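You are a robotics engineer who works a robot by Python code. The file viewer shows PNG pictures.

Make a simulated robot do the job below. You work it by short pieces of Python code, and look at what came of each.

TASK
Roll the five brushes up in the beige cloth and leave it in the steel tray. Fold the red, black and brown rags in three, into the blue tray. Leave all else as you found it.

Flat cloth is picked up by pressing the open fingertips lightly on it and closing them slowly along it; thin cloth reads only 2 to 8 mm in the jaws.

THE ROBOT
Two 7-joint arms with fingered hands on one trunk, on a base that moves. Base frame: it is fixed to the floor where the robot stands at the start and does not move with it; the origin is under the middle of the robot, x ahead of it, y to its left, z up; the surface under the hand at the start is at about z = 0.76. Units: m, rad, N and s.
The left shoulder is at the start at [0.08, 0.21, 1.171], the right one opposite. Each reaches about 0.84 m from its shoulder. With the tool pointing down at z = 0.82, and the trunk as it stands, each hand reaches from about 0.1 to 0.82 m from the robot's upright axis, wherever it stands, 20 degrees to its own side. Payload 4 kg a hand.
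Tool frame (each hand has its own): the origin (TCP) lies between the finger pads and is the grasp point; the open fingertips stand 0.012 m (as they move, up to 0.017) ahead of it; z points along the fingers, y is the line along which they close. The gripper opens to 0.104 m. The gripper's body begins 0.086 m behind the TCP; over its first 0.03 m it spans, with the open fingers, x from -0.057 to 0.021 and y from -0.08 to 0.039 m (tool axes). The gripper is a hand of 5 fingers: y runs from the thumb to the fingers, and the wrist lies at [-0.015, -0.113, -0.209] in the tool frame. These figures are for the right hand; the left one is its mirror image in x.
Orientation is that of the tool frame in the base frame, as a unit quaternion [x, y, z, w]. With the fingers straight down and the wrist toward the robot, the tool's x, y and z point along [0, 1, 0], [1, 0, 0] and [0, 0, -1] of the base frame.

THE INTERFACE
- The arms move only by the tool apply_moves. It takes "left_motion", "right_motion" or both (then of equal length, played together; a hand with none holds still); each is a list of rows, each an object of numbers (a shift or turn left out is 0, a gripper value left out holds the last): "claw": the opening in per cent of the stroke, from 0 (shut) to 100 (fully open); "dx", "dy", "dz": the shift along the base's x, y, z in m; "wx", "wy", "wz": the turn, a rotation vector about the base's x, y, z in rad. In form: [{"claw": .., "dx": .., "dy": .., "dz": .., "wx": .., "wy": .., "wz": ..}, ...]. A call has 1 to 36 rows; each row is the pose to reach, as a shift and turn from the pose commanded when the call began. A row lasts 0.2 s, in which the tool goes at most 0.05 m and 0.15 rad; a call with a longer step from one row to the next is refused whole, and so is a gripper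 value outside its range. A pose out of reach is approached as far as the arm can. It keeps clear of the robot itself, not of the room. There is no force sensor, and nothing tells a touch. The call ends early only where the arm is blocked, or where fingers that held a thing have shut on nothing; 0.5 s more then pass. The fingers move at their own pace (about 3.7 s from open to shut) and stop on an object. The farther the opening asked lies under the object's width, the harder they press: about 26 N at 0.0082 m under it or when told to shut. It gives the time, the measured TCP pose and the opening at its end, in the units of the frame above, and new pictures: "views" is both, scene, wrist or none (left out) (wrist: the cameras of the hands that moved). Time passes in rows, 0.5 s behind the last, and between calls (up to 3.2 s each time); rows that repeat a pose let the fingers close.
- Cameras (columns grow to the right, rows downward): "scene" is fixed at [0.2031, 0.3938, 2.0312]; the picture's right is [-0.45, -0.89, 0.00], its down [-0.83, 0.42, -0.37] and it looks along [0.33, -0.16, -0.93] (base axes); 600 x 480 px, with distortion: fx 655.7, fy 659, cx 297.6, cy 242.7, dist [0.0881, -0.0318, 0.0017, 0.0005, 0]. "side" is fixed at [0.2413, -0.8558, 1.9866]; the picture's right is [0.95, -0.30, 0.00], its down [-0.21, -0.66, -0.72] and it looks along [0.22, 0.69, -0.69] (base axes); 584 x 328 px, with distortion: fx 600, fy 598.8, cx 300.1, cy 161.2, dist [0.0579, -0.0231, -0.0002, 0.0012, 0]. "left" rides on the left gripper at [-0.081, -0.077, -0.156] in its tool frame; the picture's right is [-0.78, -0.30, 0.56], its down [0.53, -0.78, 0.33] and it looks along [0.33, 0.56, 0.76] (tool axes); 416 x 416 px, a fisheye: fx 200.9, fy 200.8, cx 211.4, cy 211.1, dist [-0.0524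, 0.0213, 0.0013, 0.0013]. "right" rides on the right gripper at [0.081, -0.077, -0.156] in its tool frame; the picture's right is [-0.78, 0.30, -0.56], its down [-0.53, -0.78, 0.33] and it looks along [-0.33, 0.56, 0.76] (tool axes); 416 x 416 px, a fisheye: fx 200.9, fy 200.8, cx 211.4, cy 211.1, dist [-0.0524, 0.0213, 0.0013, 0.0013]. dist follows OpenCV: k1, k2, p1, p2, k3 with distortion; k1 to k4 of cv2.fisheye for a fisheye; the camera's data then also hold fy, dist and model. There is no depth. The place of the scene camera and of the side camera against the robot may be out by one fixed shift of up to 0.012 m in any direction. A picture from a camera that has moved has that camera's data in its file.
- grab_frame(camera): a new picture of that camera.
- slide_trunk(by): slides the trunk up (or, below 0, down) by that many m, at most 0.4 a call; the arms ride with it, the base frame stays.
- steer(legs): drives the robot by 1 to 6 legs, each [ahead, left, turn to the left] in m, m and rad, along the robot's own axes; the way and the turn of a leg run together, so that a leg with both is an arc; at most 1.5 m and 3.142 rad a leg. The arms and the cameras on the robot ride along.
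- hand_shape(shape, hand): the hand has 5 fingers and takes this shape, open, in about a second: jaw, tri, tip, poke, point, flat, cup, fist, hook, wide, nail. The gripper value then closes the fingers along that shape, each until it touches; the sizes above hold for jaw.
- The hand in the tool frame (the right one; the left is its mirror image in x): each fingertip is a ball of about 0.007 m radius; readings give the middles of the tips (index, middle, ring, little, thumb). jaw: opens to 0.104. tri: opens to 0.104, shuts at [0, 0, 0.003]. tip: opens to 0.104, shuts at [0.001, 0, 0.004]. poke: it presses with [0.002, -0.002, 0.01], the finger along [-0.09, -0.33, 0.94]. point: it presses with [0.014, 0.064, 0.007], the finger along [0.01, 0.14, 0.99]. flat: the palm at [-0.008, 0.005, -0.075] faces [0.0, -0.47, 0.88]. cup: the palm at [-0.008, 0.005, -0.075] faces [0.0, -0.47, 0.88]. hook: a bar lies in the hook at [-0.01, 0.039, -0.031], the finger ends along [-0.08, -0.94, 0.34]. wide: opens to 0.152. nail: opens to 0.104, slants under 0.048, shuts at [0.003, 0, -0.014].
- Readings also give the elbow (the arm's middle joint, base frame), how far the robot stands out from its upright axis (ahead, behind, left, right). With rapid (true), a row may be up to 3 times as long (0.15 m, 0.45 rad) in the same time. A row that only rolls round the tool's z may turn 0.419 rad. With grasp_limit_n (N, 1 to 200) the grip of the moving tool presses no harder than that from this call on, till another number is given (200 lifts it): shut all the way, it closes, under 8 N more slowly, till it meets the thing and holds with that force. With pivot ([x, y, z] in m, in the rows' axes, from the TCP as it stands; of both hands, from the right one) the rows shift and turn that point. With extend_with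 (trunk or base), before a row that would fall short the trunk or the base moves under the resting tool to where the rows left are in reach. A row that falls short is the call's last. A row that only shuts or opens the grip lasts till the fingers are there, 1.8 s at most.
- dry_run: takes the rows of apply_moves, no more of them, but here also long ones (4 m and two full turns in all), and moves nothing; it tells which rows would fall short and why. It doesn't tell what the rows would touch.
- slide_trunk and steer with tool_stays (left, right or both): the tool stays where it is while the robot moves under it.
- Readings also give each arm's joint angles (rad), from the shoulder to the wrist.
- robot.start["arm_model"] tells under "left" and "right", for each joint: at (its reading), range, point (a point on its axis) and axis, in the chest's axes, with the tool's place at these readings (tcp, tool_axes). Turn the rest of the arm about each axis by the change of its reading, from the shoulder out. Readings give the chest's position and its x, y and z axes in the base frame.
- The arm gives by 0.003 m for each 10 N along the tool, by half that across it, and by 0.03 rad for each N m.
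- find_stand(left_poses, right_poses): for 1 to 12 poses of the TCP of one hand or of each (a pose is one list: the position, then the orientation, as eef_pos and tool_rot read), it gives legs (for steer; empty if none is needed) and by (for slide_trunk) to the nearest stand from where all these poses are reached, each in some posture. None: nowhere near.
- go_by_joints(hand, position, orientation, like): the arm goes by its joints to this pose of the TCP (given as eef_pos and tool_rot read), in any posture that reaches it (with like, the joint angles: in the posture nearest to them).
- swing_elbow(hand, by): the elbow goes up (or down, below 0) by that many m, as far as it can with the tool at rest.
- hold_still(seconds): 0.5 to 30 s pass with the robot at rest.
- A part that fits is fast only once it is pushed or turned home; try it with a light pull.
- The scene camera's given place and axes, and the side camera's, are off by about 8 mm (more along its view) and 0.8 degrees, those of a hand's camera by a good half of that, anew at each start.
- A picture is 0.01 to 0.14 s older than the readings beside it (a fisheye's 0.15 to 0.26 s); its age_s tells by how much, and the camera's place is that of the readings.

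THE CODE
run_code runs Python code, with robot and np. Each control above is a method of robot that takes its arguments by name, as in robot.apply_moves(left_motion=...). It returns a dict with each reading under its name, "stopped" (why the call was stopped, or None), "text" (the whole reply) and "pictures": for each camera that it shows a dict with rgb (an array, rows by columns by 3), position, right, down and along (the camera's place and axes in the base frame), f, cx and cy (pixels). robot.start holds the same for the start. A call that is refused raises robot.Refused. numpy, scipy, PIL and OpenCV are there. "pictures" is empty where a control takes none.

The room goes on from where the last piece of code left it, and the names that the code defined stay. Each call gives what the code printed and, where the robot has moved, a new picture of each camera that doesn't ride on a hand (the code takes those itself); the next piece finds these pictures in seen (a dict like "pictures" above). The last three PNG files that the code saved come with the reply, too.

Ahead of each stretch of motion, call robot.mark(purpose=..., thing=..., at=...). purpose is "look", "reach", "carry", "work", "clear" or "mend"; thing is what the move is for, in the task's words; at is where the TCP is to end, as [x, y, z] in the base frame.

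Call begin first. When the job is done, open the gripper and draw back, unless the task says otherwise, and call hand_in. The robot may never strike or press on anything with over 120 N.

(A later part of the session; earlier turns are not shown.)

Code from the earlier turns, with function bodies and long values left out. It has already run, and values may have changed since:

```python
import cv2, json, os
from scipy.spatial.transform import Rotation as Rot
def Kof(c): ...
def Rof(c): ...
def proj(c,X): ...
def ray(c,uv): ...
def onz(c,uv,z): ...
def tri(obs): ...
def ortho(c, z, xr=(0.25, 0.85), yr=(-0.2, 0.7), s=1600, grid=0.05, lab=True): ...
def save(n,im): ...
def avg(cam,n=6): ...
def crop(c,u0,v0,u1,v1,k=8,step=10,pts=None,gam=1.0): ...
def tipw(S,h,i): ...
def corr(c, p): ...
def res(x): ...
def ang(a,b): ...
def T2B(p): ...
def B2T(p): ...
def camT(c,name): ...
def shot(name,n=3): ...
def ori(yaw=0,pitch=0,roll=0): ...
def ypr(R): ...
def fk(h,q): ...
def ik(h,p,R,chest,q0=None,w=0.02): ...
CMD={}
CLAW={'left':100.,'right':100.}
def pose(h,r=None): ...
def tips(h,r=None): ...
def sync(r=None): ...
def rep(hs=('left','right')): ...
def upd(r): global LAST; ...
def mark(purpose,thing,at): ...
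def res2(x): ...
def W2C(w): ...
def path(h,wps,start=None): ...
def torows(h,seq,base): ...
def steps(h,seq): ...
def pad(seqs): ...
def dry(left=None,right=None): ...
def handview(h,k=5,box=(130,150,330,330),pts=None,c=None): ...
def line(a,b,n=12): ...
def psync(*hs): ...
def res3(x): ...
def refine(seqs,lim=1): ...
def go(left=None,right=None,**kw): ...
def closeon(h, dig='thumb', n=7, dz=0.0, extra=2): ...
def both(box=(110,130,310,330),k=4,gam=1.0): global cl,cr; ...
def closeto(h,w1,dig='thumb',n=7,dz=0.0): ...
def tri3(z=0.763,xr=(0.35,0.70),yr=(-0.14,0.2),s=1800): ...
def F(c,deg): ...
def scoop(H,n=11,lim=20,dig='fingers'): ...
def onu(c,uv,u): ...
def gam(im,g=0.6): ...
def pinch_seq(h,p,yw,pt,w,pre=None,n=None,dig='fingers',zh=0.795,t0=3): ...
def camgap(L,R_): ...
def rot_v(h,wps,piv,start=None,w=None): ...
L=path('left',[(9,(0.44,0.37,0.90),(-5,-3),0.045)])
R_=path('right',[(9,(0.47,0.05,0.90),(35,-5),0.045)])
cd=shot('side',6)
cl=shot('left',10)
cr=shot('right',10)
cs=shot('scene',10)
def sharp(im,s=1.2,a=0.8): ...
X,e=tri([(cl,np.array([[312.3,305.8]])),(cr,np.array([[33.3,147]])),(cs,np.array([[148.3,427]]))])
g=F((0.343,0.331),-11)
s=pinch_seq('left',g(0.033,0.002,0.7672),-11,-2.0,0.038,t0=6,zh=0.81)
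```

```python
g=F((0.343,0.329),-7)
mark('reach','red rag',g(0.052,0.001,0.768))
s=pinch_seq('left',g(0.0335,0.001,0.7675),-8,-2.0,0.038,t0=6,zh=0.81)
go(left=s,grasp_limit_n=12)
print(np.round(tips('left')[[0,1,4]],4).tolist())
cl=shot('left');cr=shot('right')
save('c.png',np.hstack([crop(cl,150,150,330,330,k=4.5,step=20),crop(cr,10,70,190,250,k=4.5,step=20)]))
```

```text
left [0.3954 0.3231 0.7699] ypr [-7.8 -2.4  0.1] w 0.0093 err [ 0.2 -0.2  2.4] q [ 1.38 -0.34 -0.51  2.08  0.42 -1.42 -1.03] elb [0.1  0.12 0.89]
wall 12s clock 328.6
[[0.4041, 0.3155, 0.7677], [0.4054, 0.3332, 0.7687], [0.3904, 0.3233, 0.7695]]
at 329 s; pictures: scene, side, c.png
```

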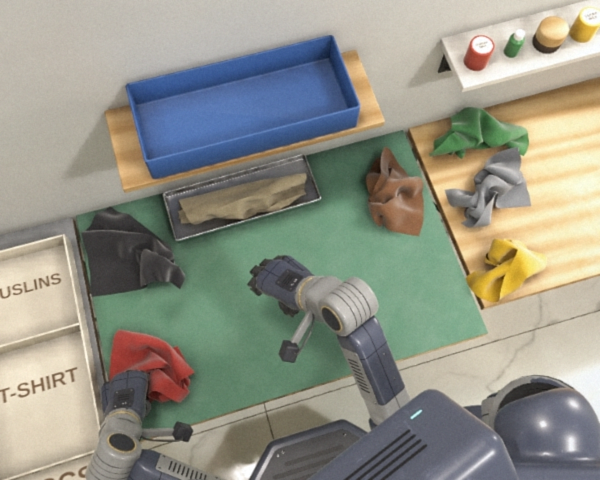

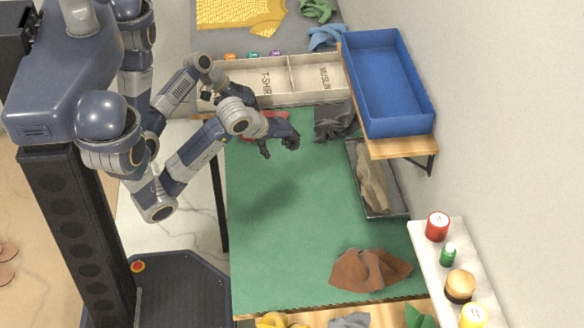

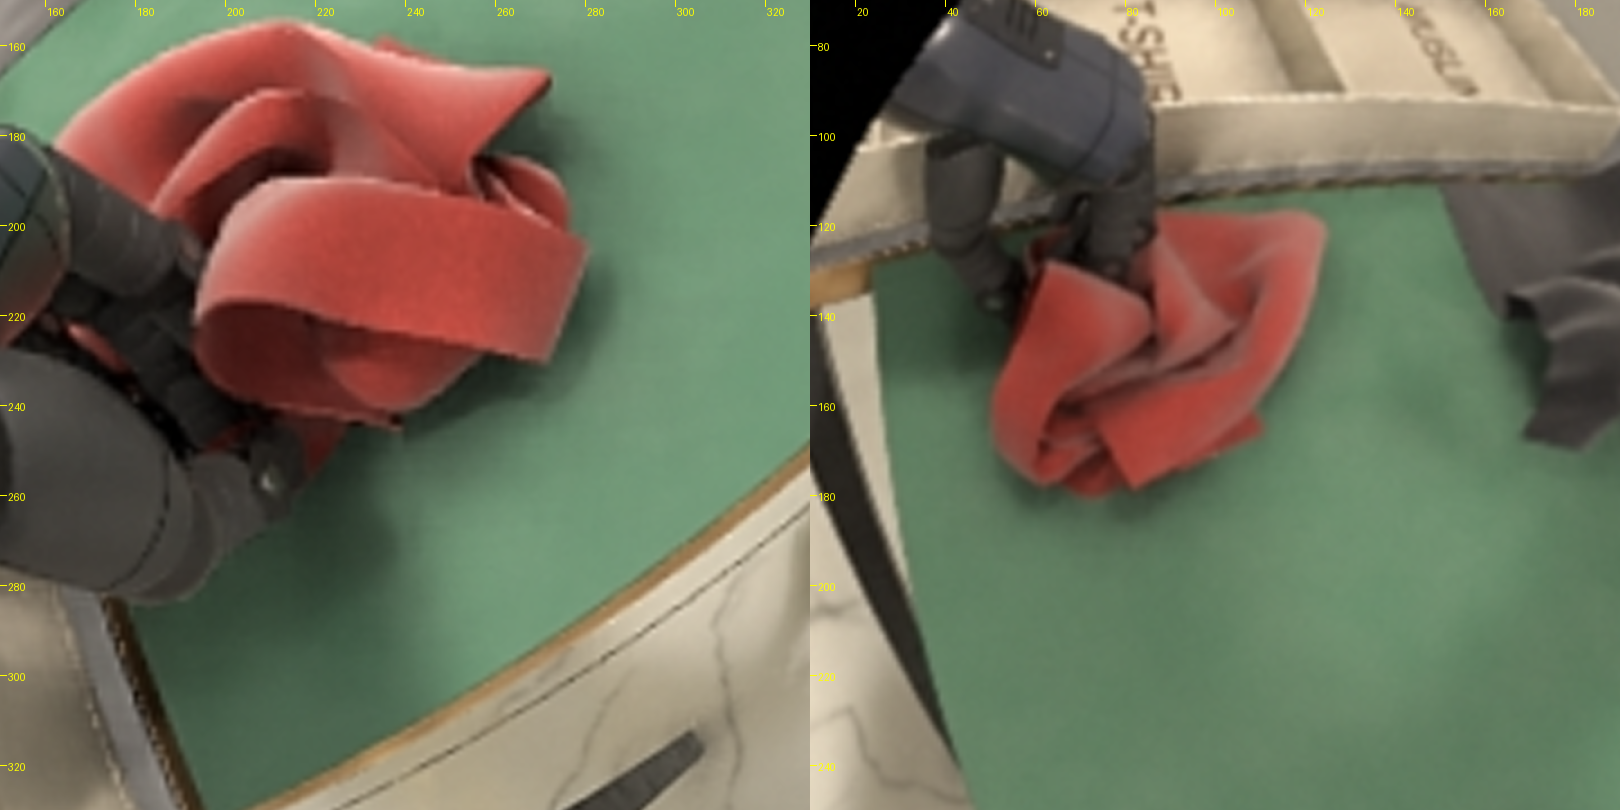

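```python
mark('work','red rag',(0.50,0.15,1.19))
L=path('left',[(2,(0.395,0.323,0.785),None,0.0),(7,(0.425,0.30,0.92),(-15,-12),None),(14,(0.50,0.16,1.04),(-25,-35),None)])
R_=path('right',[(2,None,None,None),(11,(0.50,-0.12,0.82),(15,-20),0.045)])
dry(L,R_)
```

```text
{'left': array([0.038, 0.083]), 'right': array([0.032, 0.072])} 14
every row is in reach
left fingertips at the last pose, as now bent (base frame): [[0.578, 0.354, 1.043], [0.587, 0.368, 1.044], [0.594, 0.383, 1.043], [0.599, 0.399, 1.055], [0.57, 0.365, 1.036]]
right fingertips at the last pose, as now bent (base frame): [[0.553, 0.097, 0.826], [0.555, 0.08, 0.826], [0.555, 0.063, 0.829], [0.554, 0.049, 0.842], [0.496, 0.087, 0.806]]
at 329 s; pictures: scene, side
```

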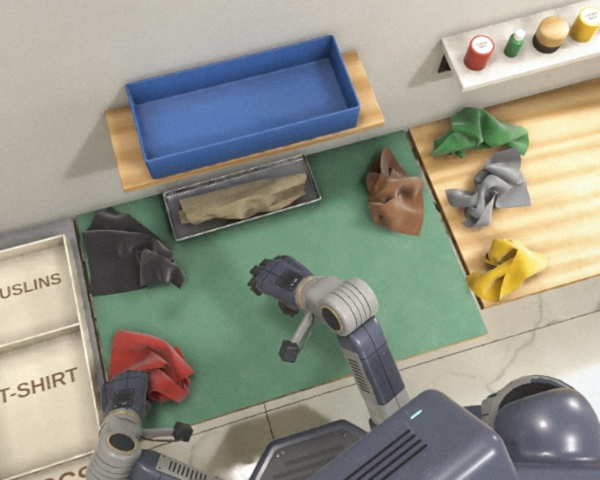

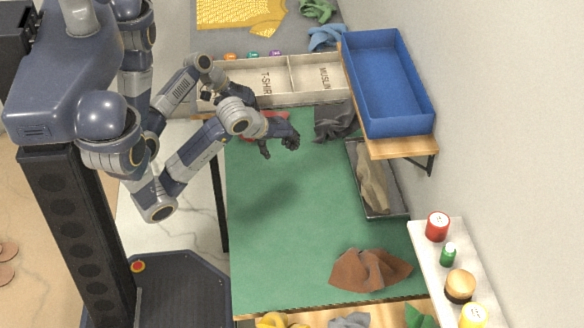

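```python
ok=go(L,R_,grasp_limit_n=12)
if ok:
    r=upd(robot.slide_trunk(by=0.15));print(r['stopped'])
    for h in('left','right'): CMD[h]=(CMD[h][0]+[0,0,pose(h)[0][2]-CMD[h][0][2]],CMD[h][1]);print(h,pose(h)[0],CMD[h][0])
cs=shot('scene',4);cd=shot('side',4);cl=shot('left',3);cr=shot('right',3)
save('c.png',np.hstack([crop(c,0,0,416,416,k=2,step=20) for c in (cl,cr)]))
uv=proj(cd,np.array([[0.5,0.16,1.0]]))[0]
save('b.png',crop(cd,uv[0]-60,uv[1]-70,uv[0]+60,uv[1]+70,k=7))
```

```text
left [0.5005 0.1606 1.0398] ypr [-25.  -34.9   0.1] w 0.0015 err [ 0.5  0.6 -0.2] q [ 0.95  0.35 -0.83  2.4   0.64 -1.33 -0.08] elb [0.18 0.31 0.88]
right [ 0.5007 -0.1195  0.819 ] ypr [ 14.9 -19.9   0.3] w 0.0462 err [ 0.7  0.5 -1. ] q [-1.13 -0.38  0.84  2.05  0.16 -0.79  0.16] elb [ 0.06 -0.29  0.9 ]
wall 15s clock 332.6
None
left [0.5008 0.1604 1.189 ] [0.5   0.16  1.189]
right [ 0.5007 -0.12    0.9686] [ 0.5    -0.12    0.9686]
at 338 s; pictures: scene, side, c.png, b.png
```

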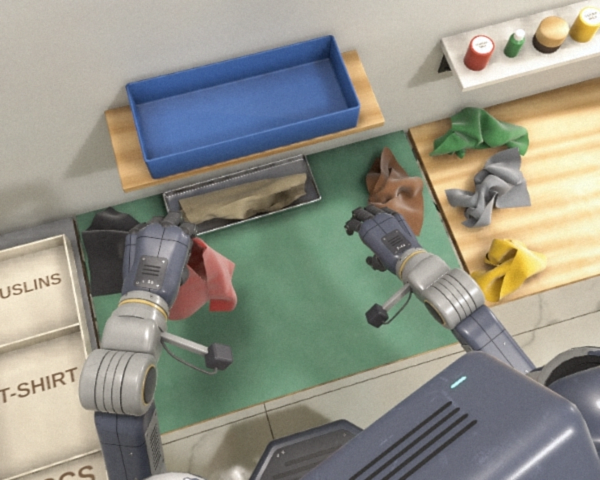

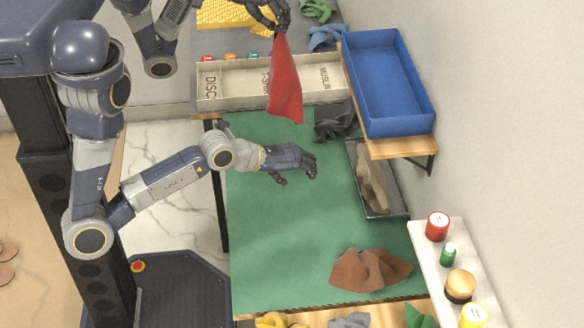

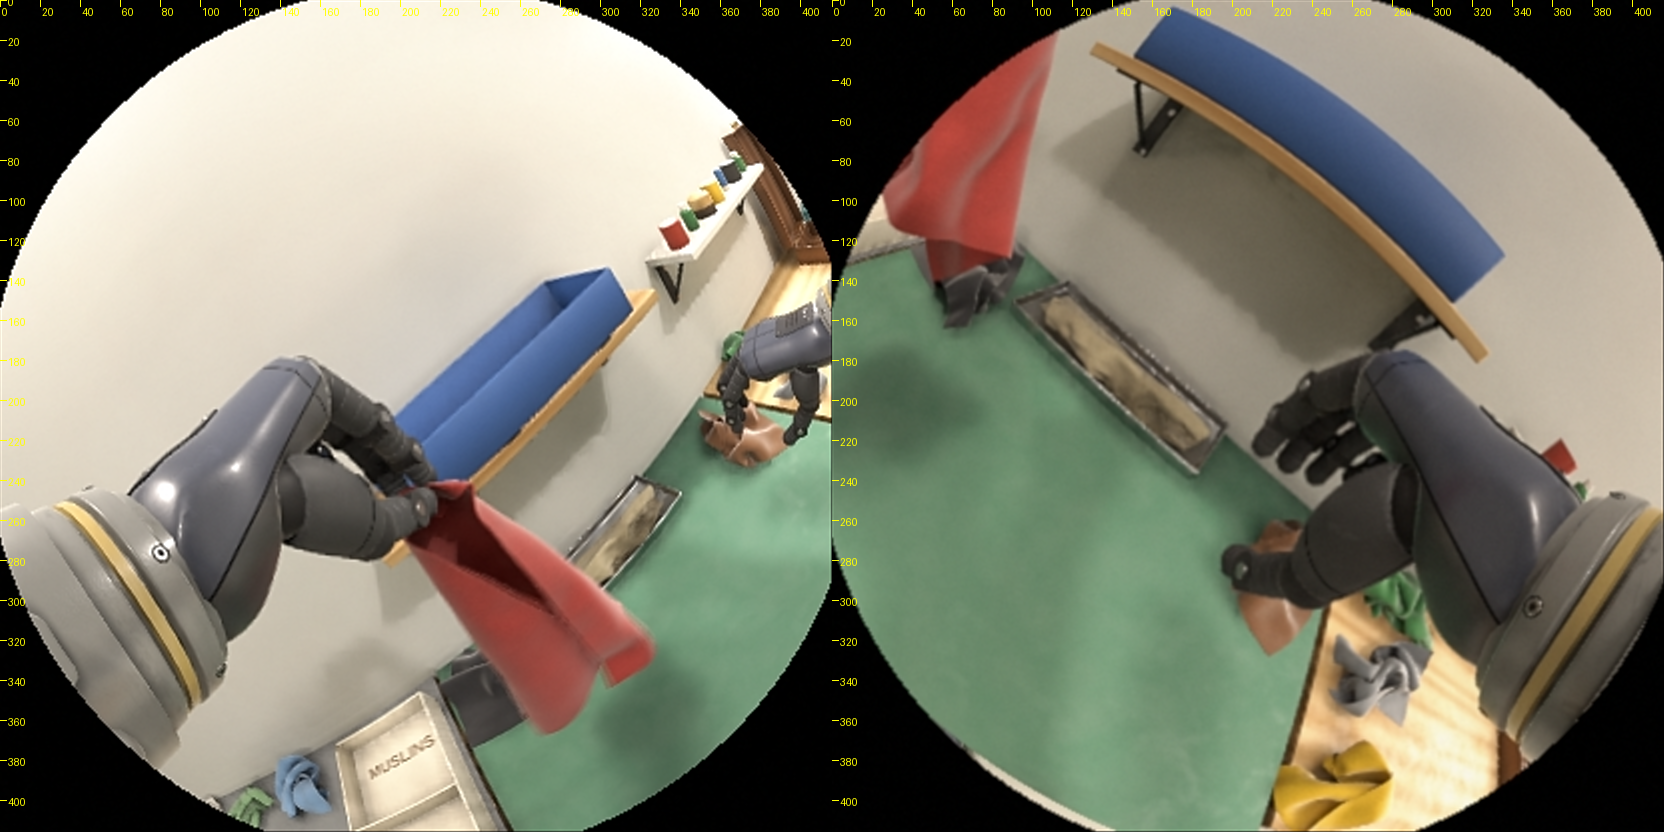

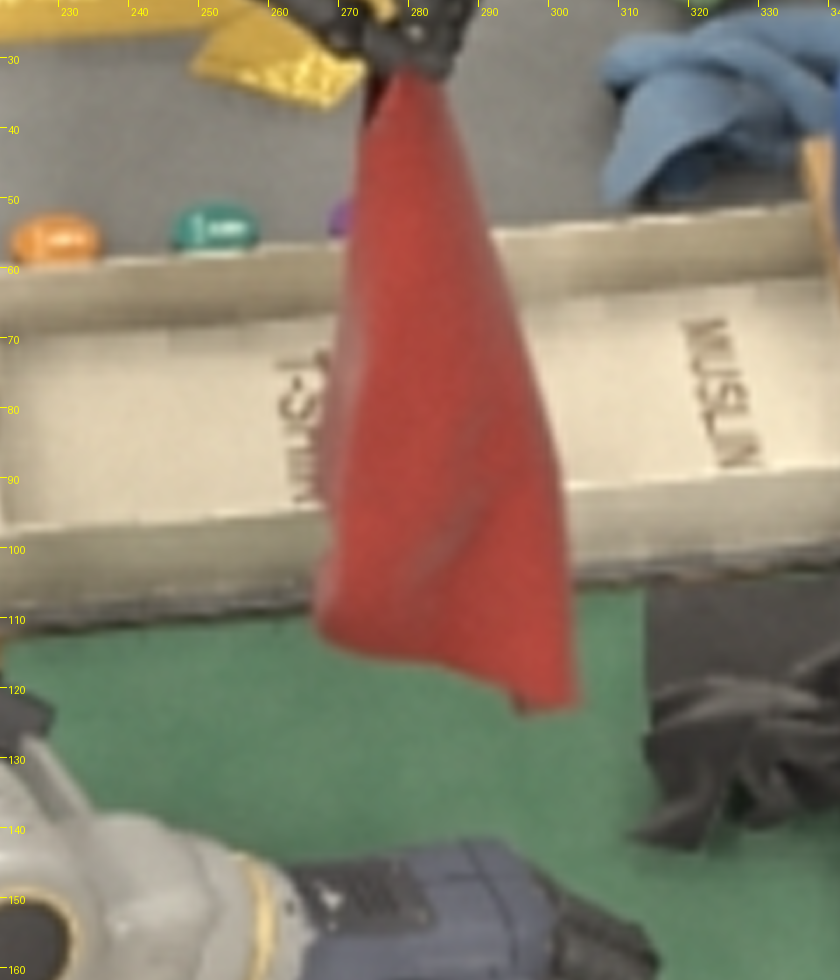

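```python
cl=shot('left',8);cr=shot('right',8);cs=shot('scene',8);cd=shot('side',8)
save('a.png',crop(sharp(cl['rgb']),190,230,340,380,k=7))
save('b.png',crop(sharp(cr['rgb']),15,10,125,160,k=7))
save('c.png',crop(sharp(cs['rgb']),155,225,250,330,k=9))
print(cl['position'],cr['position'])
```

```text
[0.3185 0.1474 1.274 ] [ 0.3617 -0.0708  1.0881]
at 339 s; pictures: a.png, b.png, c.png
```

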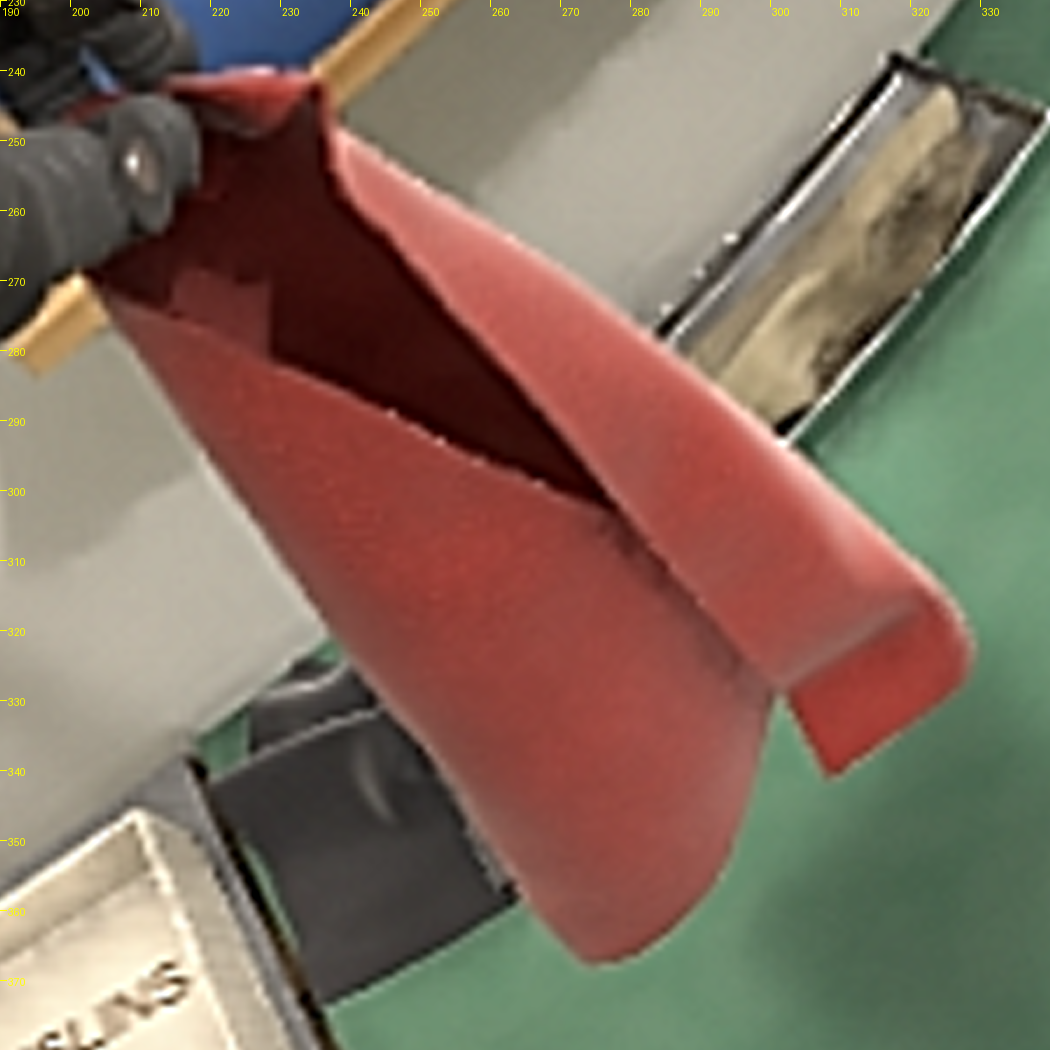

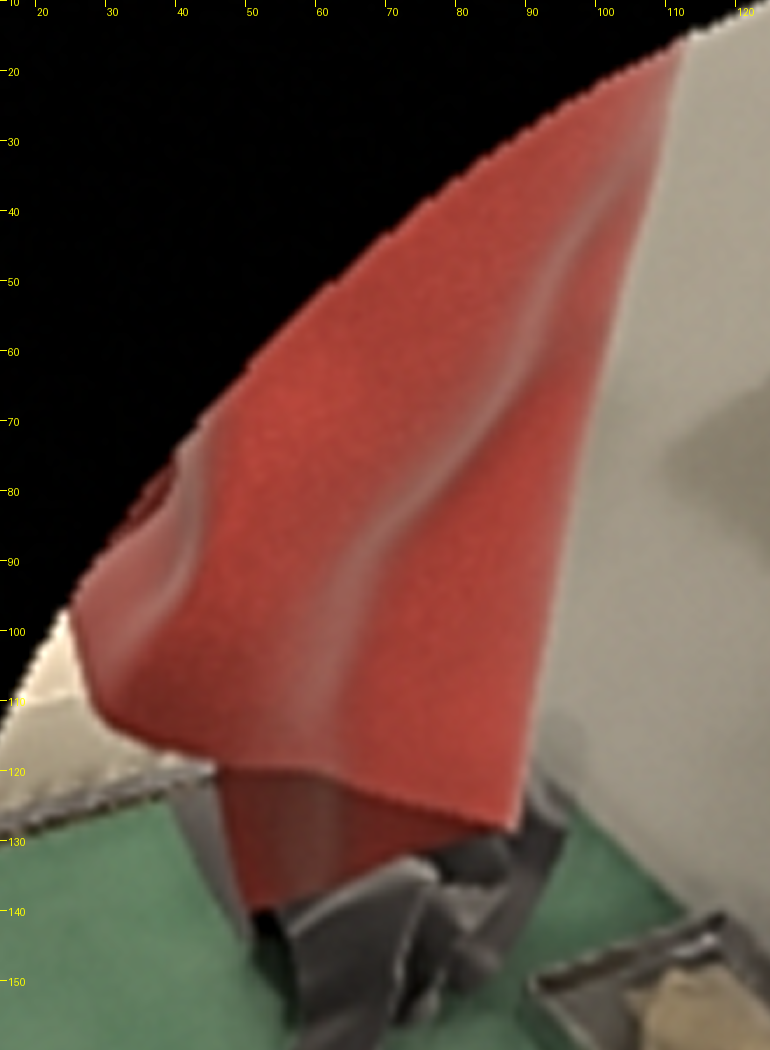

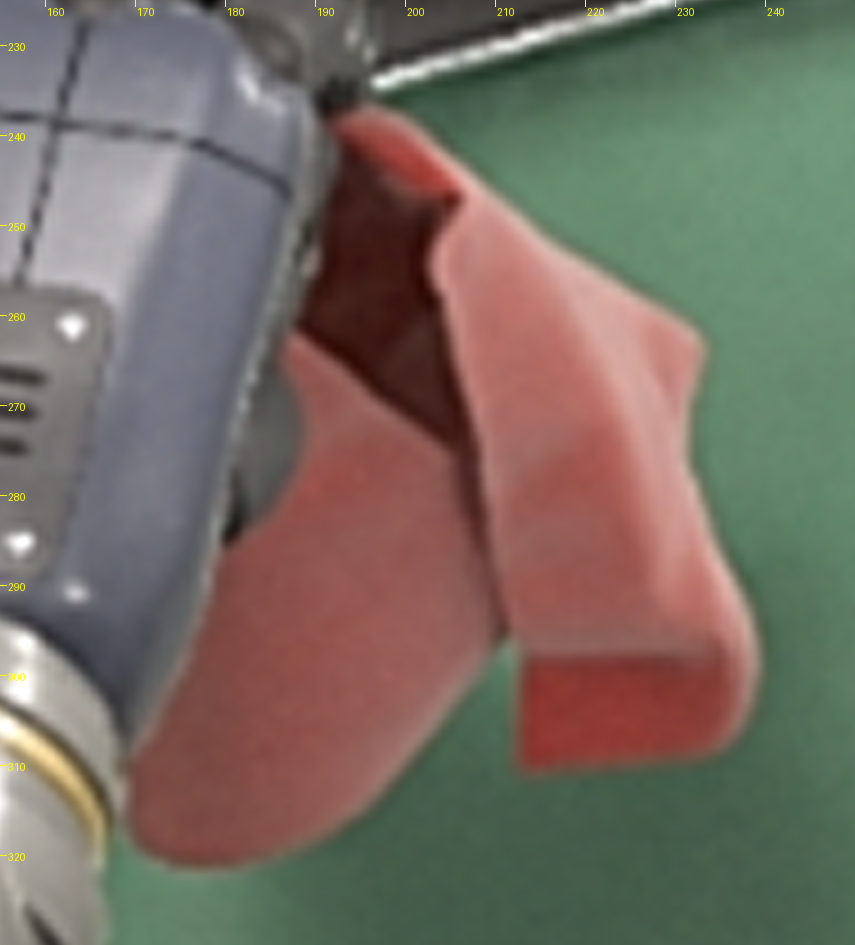

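```python
A=lambda *a: np.array([a],float)
print('corner',tri([(cl,A(308.8,341)),(cs,A(213,311)),(cr,A(25,97))]))
print('corner LS',tri([(cl,A(308.8,341)),(cs,A(213,311))]))
print('crease on edge',tri([(cl,A(301.5,328)),(cs,A(212.5,297.5))]))
print('crease other end',tri([(cl,A(321,316)),(cs,A(233,297.5)),(cr,A(42,91))]))
print('bottom edge bend',tri([(cs,A(236,308)),(cr,A(30,113))]))
print('far fold',tri([(cs,A(233.5,263)),(cr,A(88.5,128.5)),(cd,A(304.5,123))]))
print('edge top',tri([(cl,A(238,256)),(cs,A(202.5,254))]))
print('low',tri([(cd,A(296,124)),(cr,A(50,140))]))
for n,c in(('s',cs),('d',cd),('l',cl),('r',cr)):print(n,np.round(c['position'],3))
```

```text
corner (array([0.4602, 0.1555, 0.9699]), [0.0004, 0.0016, 0.0019])
corner LS (array([0.456 , 0.1555, 0.9783]), [0.0001, 0.0001])
crease on edge (array([0.4704, 0.1497, 1.0032]), [0.0002, 0.0002])
crease other end (array([0.4644, 0.1176, 0.9944]), [0.0009, 0.0008, 0.0002])
bottom edge bend (array([0.4537, 0.1174, 0.9699]), [0.0011, 0.0011])
far fold (array([0.549 , 0.1024, 0.9341]), [0.0045, 0.002, 0.0046])
edge top (array([0.4802, 0.1439, 1.1711]), [0.0005, 0.0005])
low (array([0.5403, 0.1863, 0.8611]), [0.0008, 0.0008])
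s [0.131 0.12  2.03 ]
d [ 0.395 -1.099  1.982]
l [0.318 0.147 1.274]
r [ 0.362 -0.071  1.088]
at 339 s; pictures: none, as the robot has not moved
```

```python
mark('reach','red rag',(0.52,0.045,0.985))
L=path('left',[(12,(0.55,0.08,1.189),(-15,-35),None)])
R_=path('right',[(12,(0.488,-0.010,0.997),(-33,0,78),0.06)])
dry(L,R_)
p,R=R_[-1][:2]
print('wrist',p+R.apply([-0.015,-0.113,-0.209]),'cam',p+R.apply([0.081,-0.077,-0.156]))
```

```text
{'left': array([0.012, 0.022]), 'right': array([0.014, 0.189])} 12
every row is in reach
left fingertips at the last pose, as now bent (base frame): [[0.615, 0.267, 1.192], [0.621, 0.283, 1.191], [0.623, 0.3, 1.191], [0.623, 0.316, 1.202], [0.606, 0.277, 1.186]]
right fingertips at the last pose, as now bent (base frame): [[0.558, 0.182, 1.003], [0.555, 0.18, 0.986], [0.551, 0.175, 0.97], [0.541, 0.163, 0.959], [0.512, 0.223, 0.997]]
wrist [ 0.2802 -0.1225  1.0258] cam [ 0.3495 -0.0819  1.1087]
at 339 s; pictures: scene, side
```

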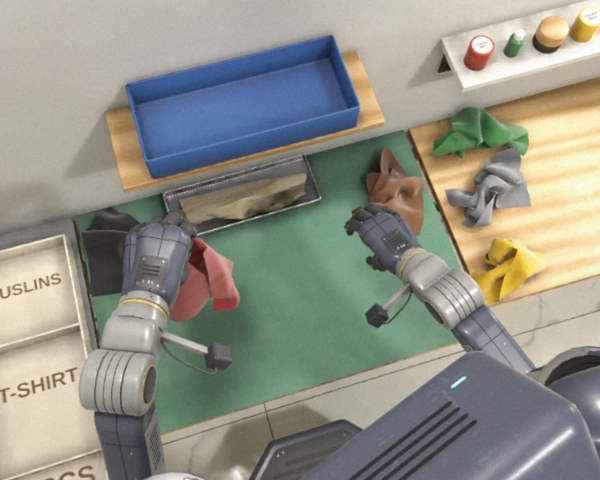

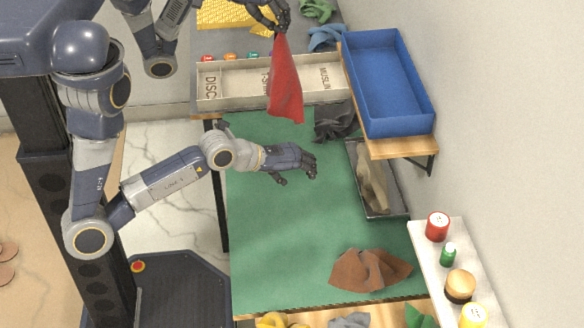

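```python
ok=go(L,R_)
cl=shot('left',4);cr=shot('right',4);cs=shot('scene',4);cd=shot('side',4)
def near(c,P,r=40,k=8,**kw):
    uv=proj(c,np.array([P],float))[0];return crop(sharp(c['rgb']),uv[0]-r,uv[1]-r,uv[0]+r,uv[1]+r,k=k,**kw)
P=(0.52,0.05,0.99)
save('a.png',np.hstack([near(cl,P,50,8),near(cr,P,80,5,step=20)]))
save('b.png',np.hstack([near(cs,P,50,8),near(cd,P,50,8)]))
```

```text
left [0.5506 0.0799 1.189 ] ypr [-15.  -34.9   0. ] w 0.0009 err [ 0.6 -0.1 -0. ] q [ 0.44  0.53 -0.92  2.23 -0.02 -1.35  0.45] elb [0.26 0.31 1.06]
right [ 0.4885 -0.0091  0.9979] ypr [-32.8   0.3  78. ] w 0.0586 err [0.5 0.9 0.9] q [-0.23 -0.42 -0.12  1.83  0.21 -0.02  1.19] elb [-0.   -0.22  1.05]
wall 12s clock 343.5
at 346 s; pictures: scene, side, a.png, b.png
```

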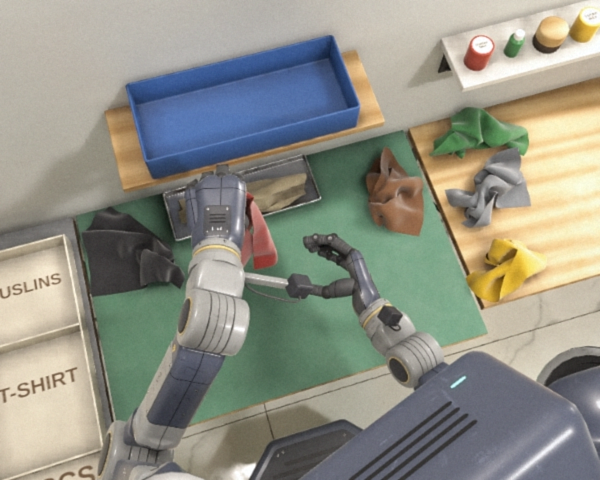

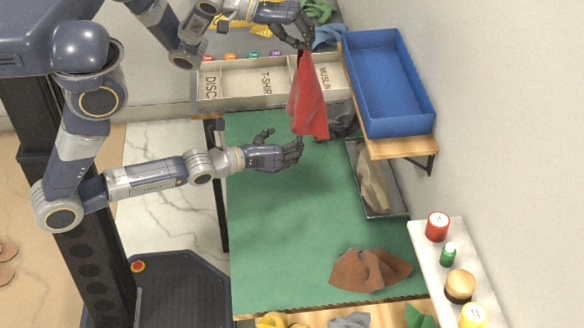

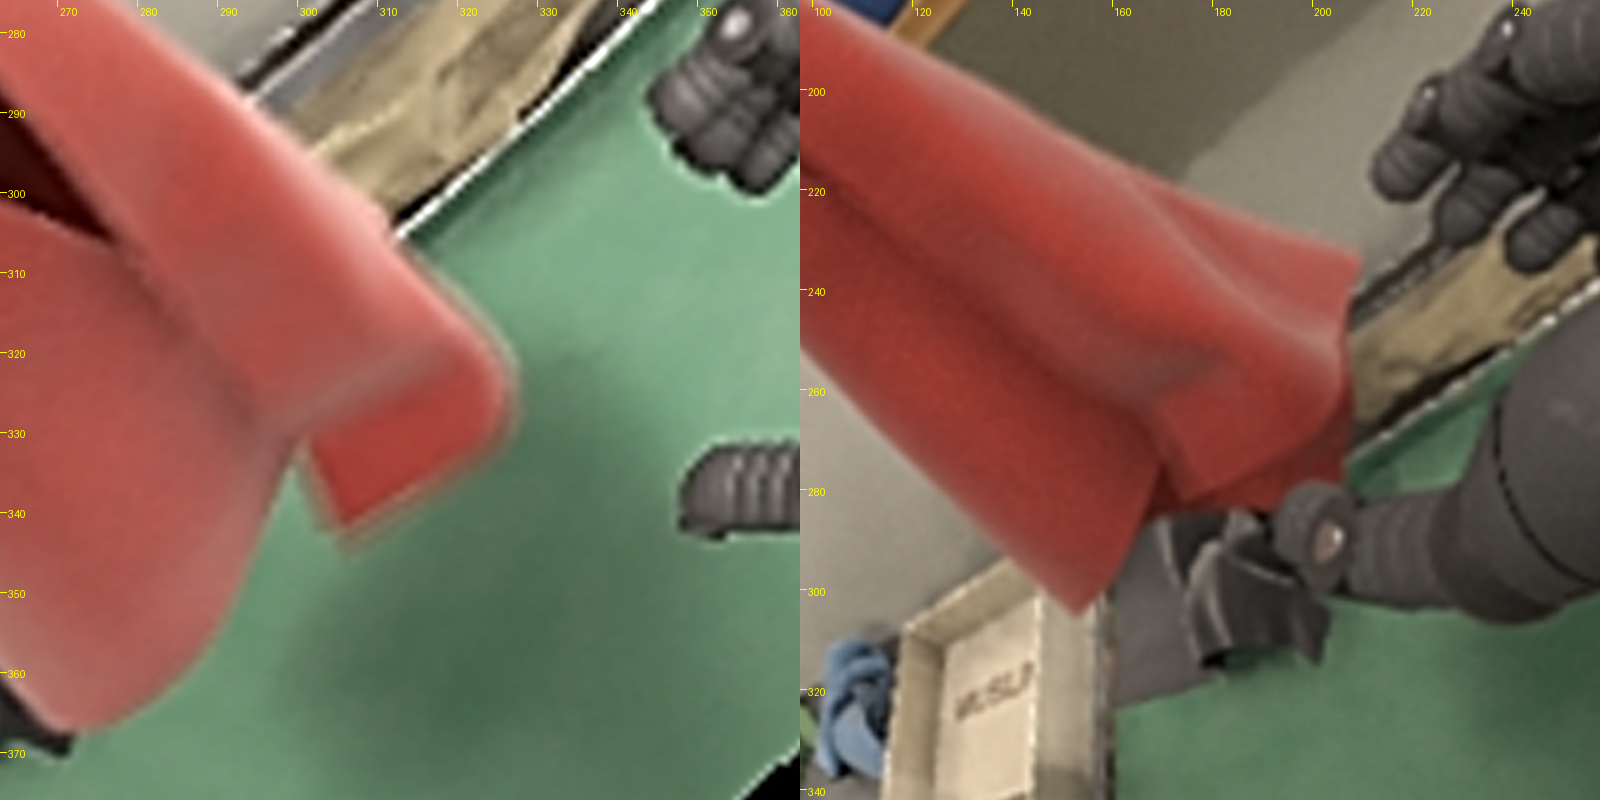

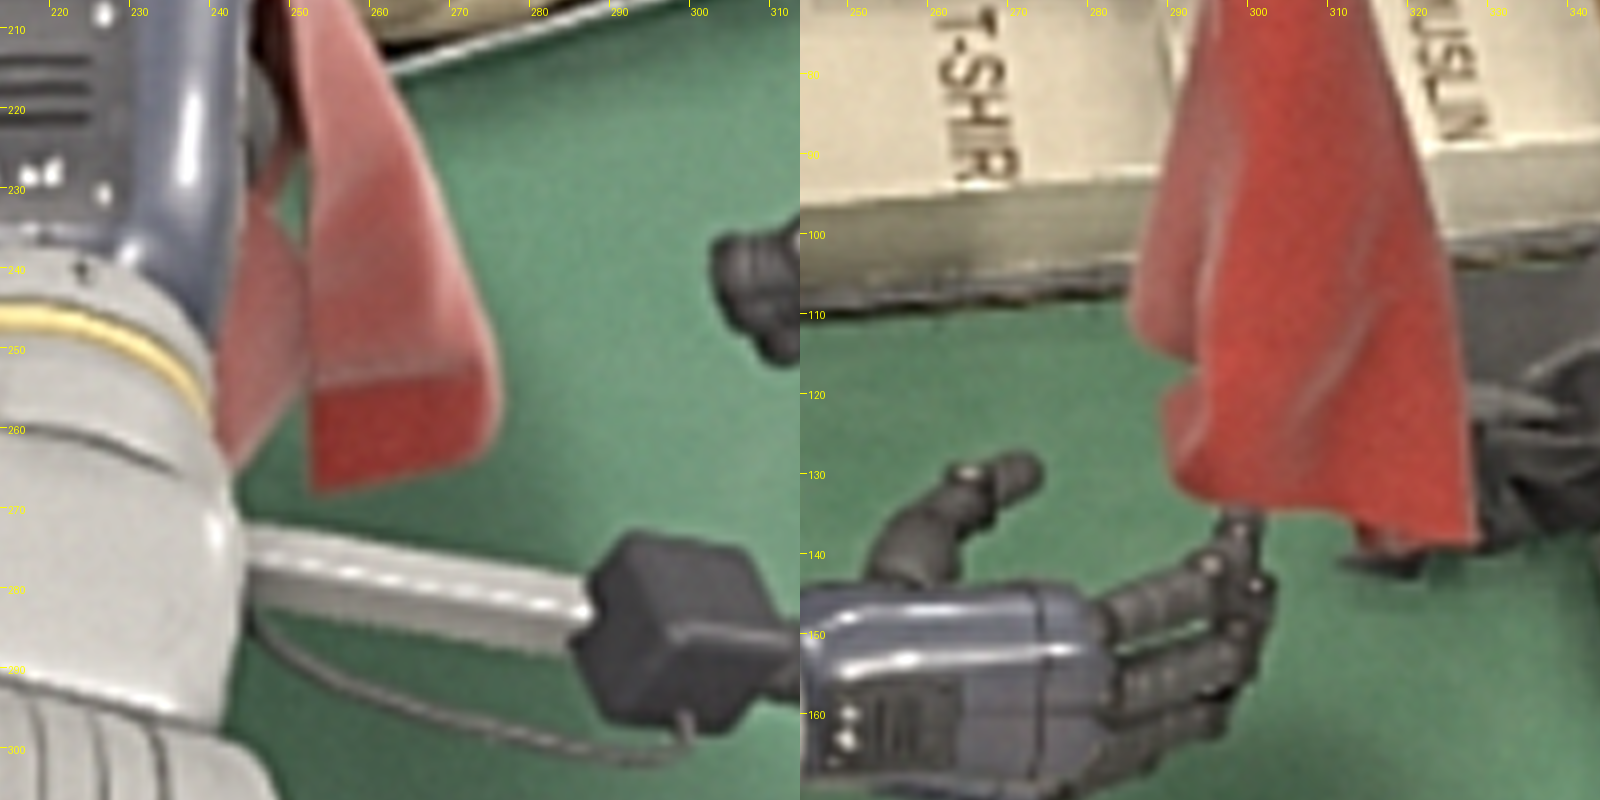

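```python
print('corner',tri([(cl,A(306,343)),(cs,A(253,268.3)),(cr,A(174,282))]))
print('vertex',tri([(cl,A(326,327)),(cs,A(275,263)),(cr,A(202,265))]))
print('vertex2',tri([(cd,A(293,133)),(cs,A(275,263))]))
print('crease',tri([(cl,A(299.5,330)),(cs,A(252.5,255)),(cr,A(167,264))]))
print('far',tri([(cd,A(329,138.5)),(cr,A(210,234))]))
print('leftlobe',tri([(cl,A(272,367)),(cr,A(153,305))]))
print(np.round(tips('right'),3))
```

```text
corner (array([0.5092, 0.0729, 0.9758]), [0.0011, 0.0009, 0.0002])
vertex (array([0.5141, 0.0332, 0.9669]), [0.002, 0.0022, 0.0029])
vertex2 (array([0.5141, 0.0331, 0.9638]), [0.0011, 0.0011])
crease (array([0.5277, 0.0686, 0.9915]), [0.0011, 0.0009, 0.0004])
far (array([0.6087, 0.0346, 0.9317]), [0.001, 0.001])
leftlobe (array([0.5112, 0.1433, 0.9572]), [0.0005, 0.0005])
[[ 0.522 -0.026  1.003]
 [ 0.52  -0.028  0.986]
 [ 0.517 -0.033  0.97 ]
 [ 0.511 -0.048  0.959]
 [ 0.459  0.013  0.996]]
at 346 s; pictures: none, as the robot has not moved
```

```python
mark('reach','red rag',(0.524,0.045,0.984))
s=path('right',[(5,(0.524,0.045,0.985),(-36,0,78),0.06),(16,(0.5245,0.0455,0.9851),None,0.0)])
ok=go(right=s,grasp_limit_n=12)
cl=shot('left',2);cr=shot('right',2);cs=shot('scene',2);cd=shot('side',2)
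save('a.png',np.hstack([near(cl,P,50,8),near(cr,P,80,5,step=20)]))
save('b.png',np.hstack([near(cs,P,50,8),near(cd,P,50,8)]))
```

```text
right [0.5247 0.0464 0.9857] ypr [-35.8   0.1  77.9] w 0.0121 err [0.2 0.9 0.6] q [ 0.54 -0.37 -0.83  1.66  0.08  0.    1.09] elb [ 0.02 -0.14  1.04]
wall 16s clock 351.3
at 352 s; pictures: scene, side, a.png, b.png
```

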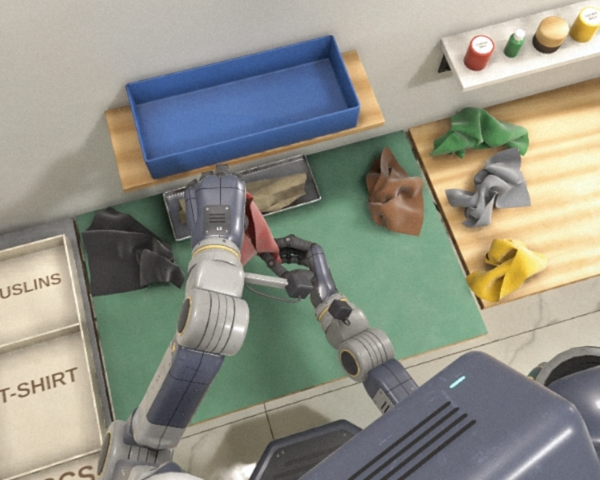

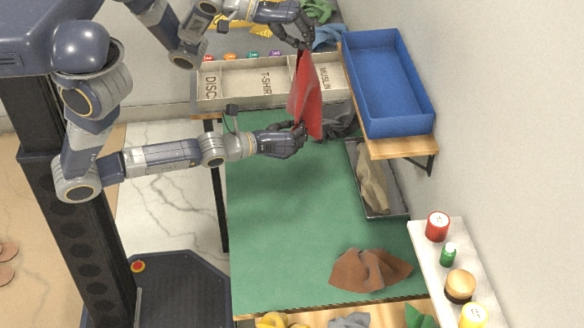

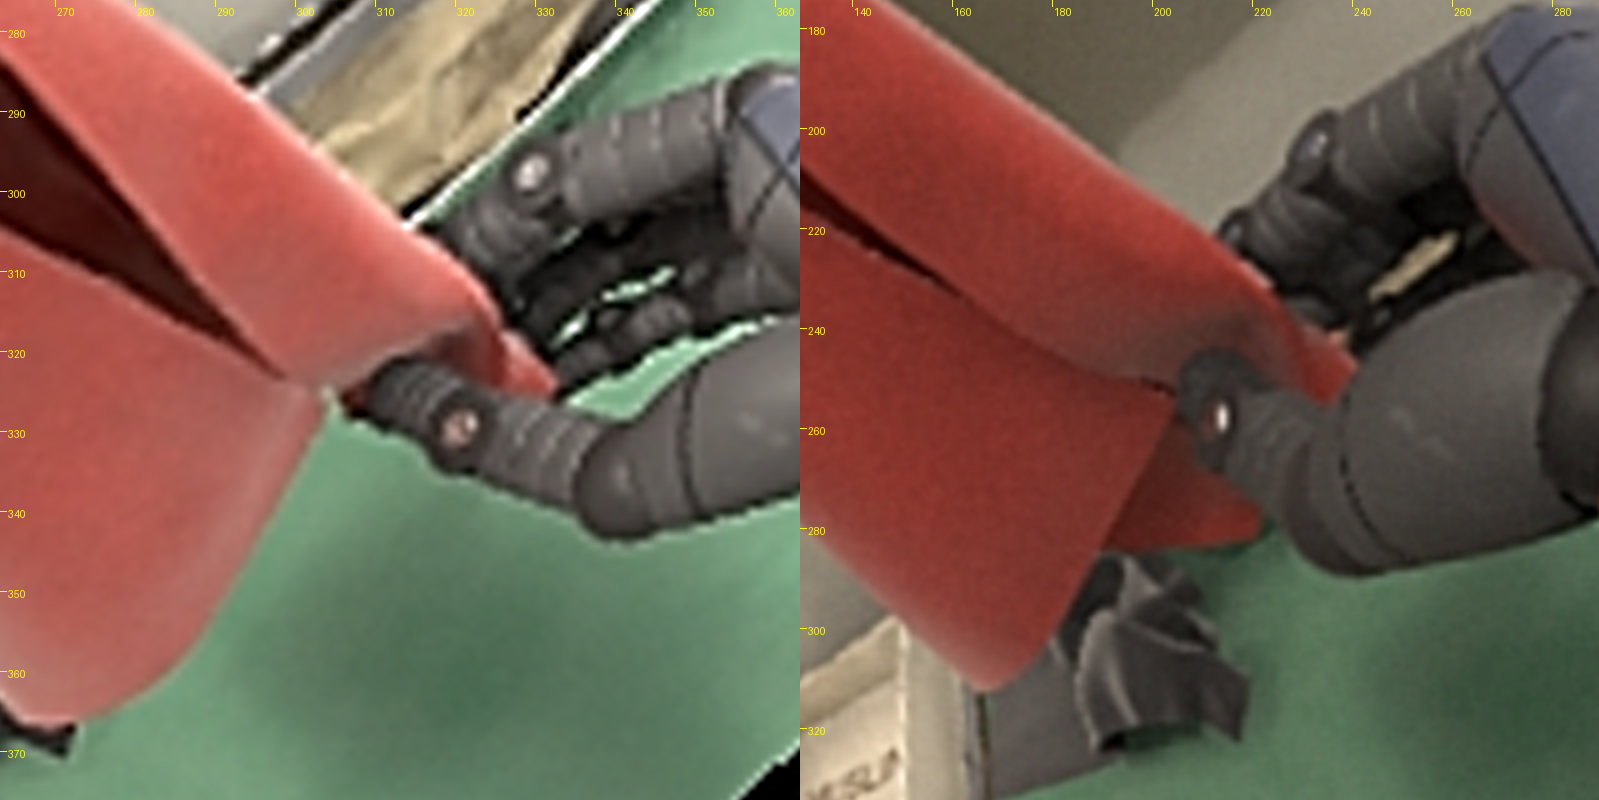

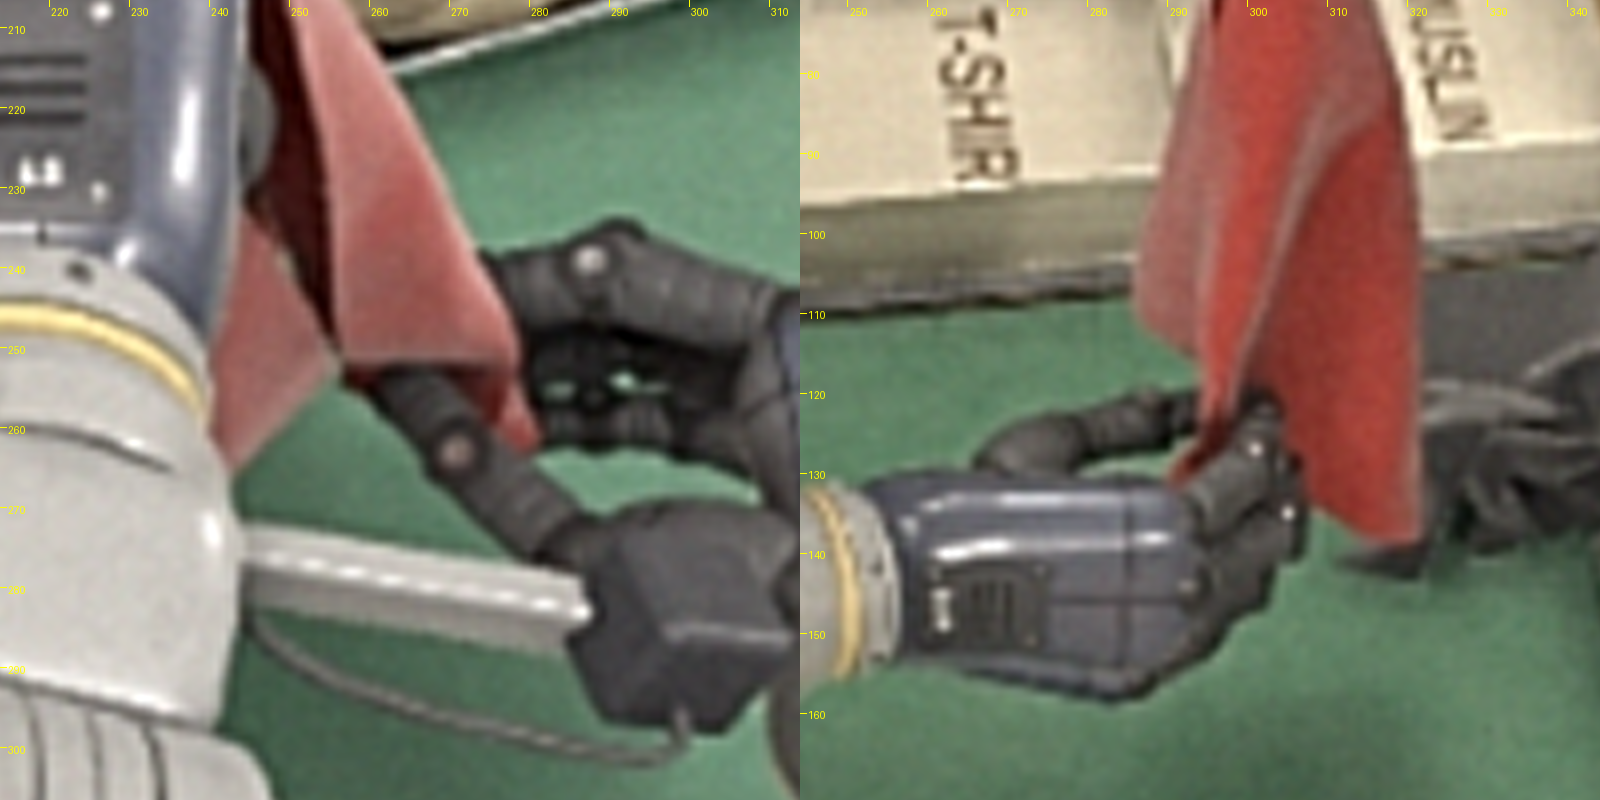

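```python
from scipy.spatial.transform import Slerp
def ease(t): return t*t*(3-2*t)
def pair_move(midB,dB,oL,oR,n,sag=0.006):
    """both hands: midpoint and left-minus-right vector go smoothly to midB,dB; distance never exceeds the interpolated one"""
    pL,RL=CMD['left'];pR,RR=CMD['right'];m0=(pL+pR)/2;d0=pL-pR;dB=np.array(dB,float);midB=np.array(midB,float)
    l0,l1=np.linalg.norm(d0),np.linalg.norm(dB);ax=np.cross(d0/l0,dB/l1);an=np.arctan2(np.linalg.norm(ax),d0@dB/l0/l1);ax=ax/max(np.linalg.norm(ax),1e-9)
    sl={h:Slerp([0,1],Rot.concatenate([R,ori(*o)])) for h,R,o in(('left',RL,oL),('right',RR,oR))}
    L=[];R_=[]
    for i in range(1,n+1):
        t=ease(i/n);d=Rot.from_rotvec(ax*an*t).apply(d0/l0)*(l0+(l1-l0)*t-sag*np.sin(np.pi*t));m=m0+(midB-m0)*t
        L.append((m+d/2,sl['left'](t),CLAW['left']));R_.append((m-d/2,sl['right'](t),CLAW['right']))
    return L,R_
mark('work','red rag',(0.585,0.13,1.05))
L,R_=pair_move((0.585,0.025,1.05),(0,0.208,0),(-10,-30),(10,-30),17)
print(camgap(L,R_));dry(L,R_)
ok=go(L,R_,grasp_limit_n=12)
cl=shot('left',2);cr=shot('right',2);cs=shot('scene',2);cd=shot('side',2)
save('c.png',np.hstack([crop(c,0,0,416,416,k=2,step=20) for c in (cl,cr)]))
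save('b.png',np.hstack([near(cs,(0.585,0.025,0.95),90,4.4,step=20),near(cd,(0.585,0.025,0.93),70,792/140,step=20)]))
```

```text
0.09870935463785042
{'left': array([0.014, 0.011]), 'right': array([0.014, 0.126])} 17
every row is in reach
left fingertips at the last pose, as now bent (base frame): [[0.659, 0.31, 1.052], [0.663, 0.326, 1.051], [0.664, 0.343, 1.052], [0.664, 0.359, 1.063], [0.649, 0.318, 1.047]]
right fingertips at the last pose, as now bent (base frame): [[0.626, 0.12, 1.054], [0.626, 0.103, 1.054], [0.624, 0.086, 1.055], [0.619, 0.071, 1.067], [0.613, 0.115, 1.049]]
left [0.5855 0.1289 1.0505] ypr [-10.1 -30.3  -0.1] w 0.0009 err [ 0.5 -0.1  0.5] q [ 0.73  0.1  -0.98  1.99 -0.05 -0.87  0.15] elb [0.14 0.26 1.02]
right [ 0.5864 -0.0782  1.051 ] ypr [ 10.1 -29.9  -0.1] w 0.0090 err [1.4 0.8 1. ] q [ 0.07  0.09 -0.32  1.97 -0.06 -0.89  0.09] elb [ 0.14 -0.19  1.02]
wall 17s clock 355.3
at 356 s; pictures: scene, side, c.png, b.png
```

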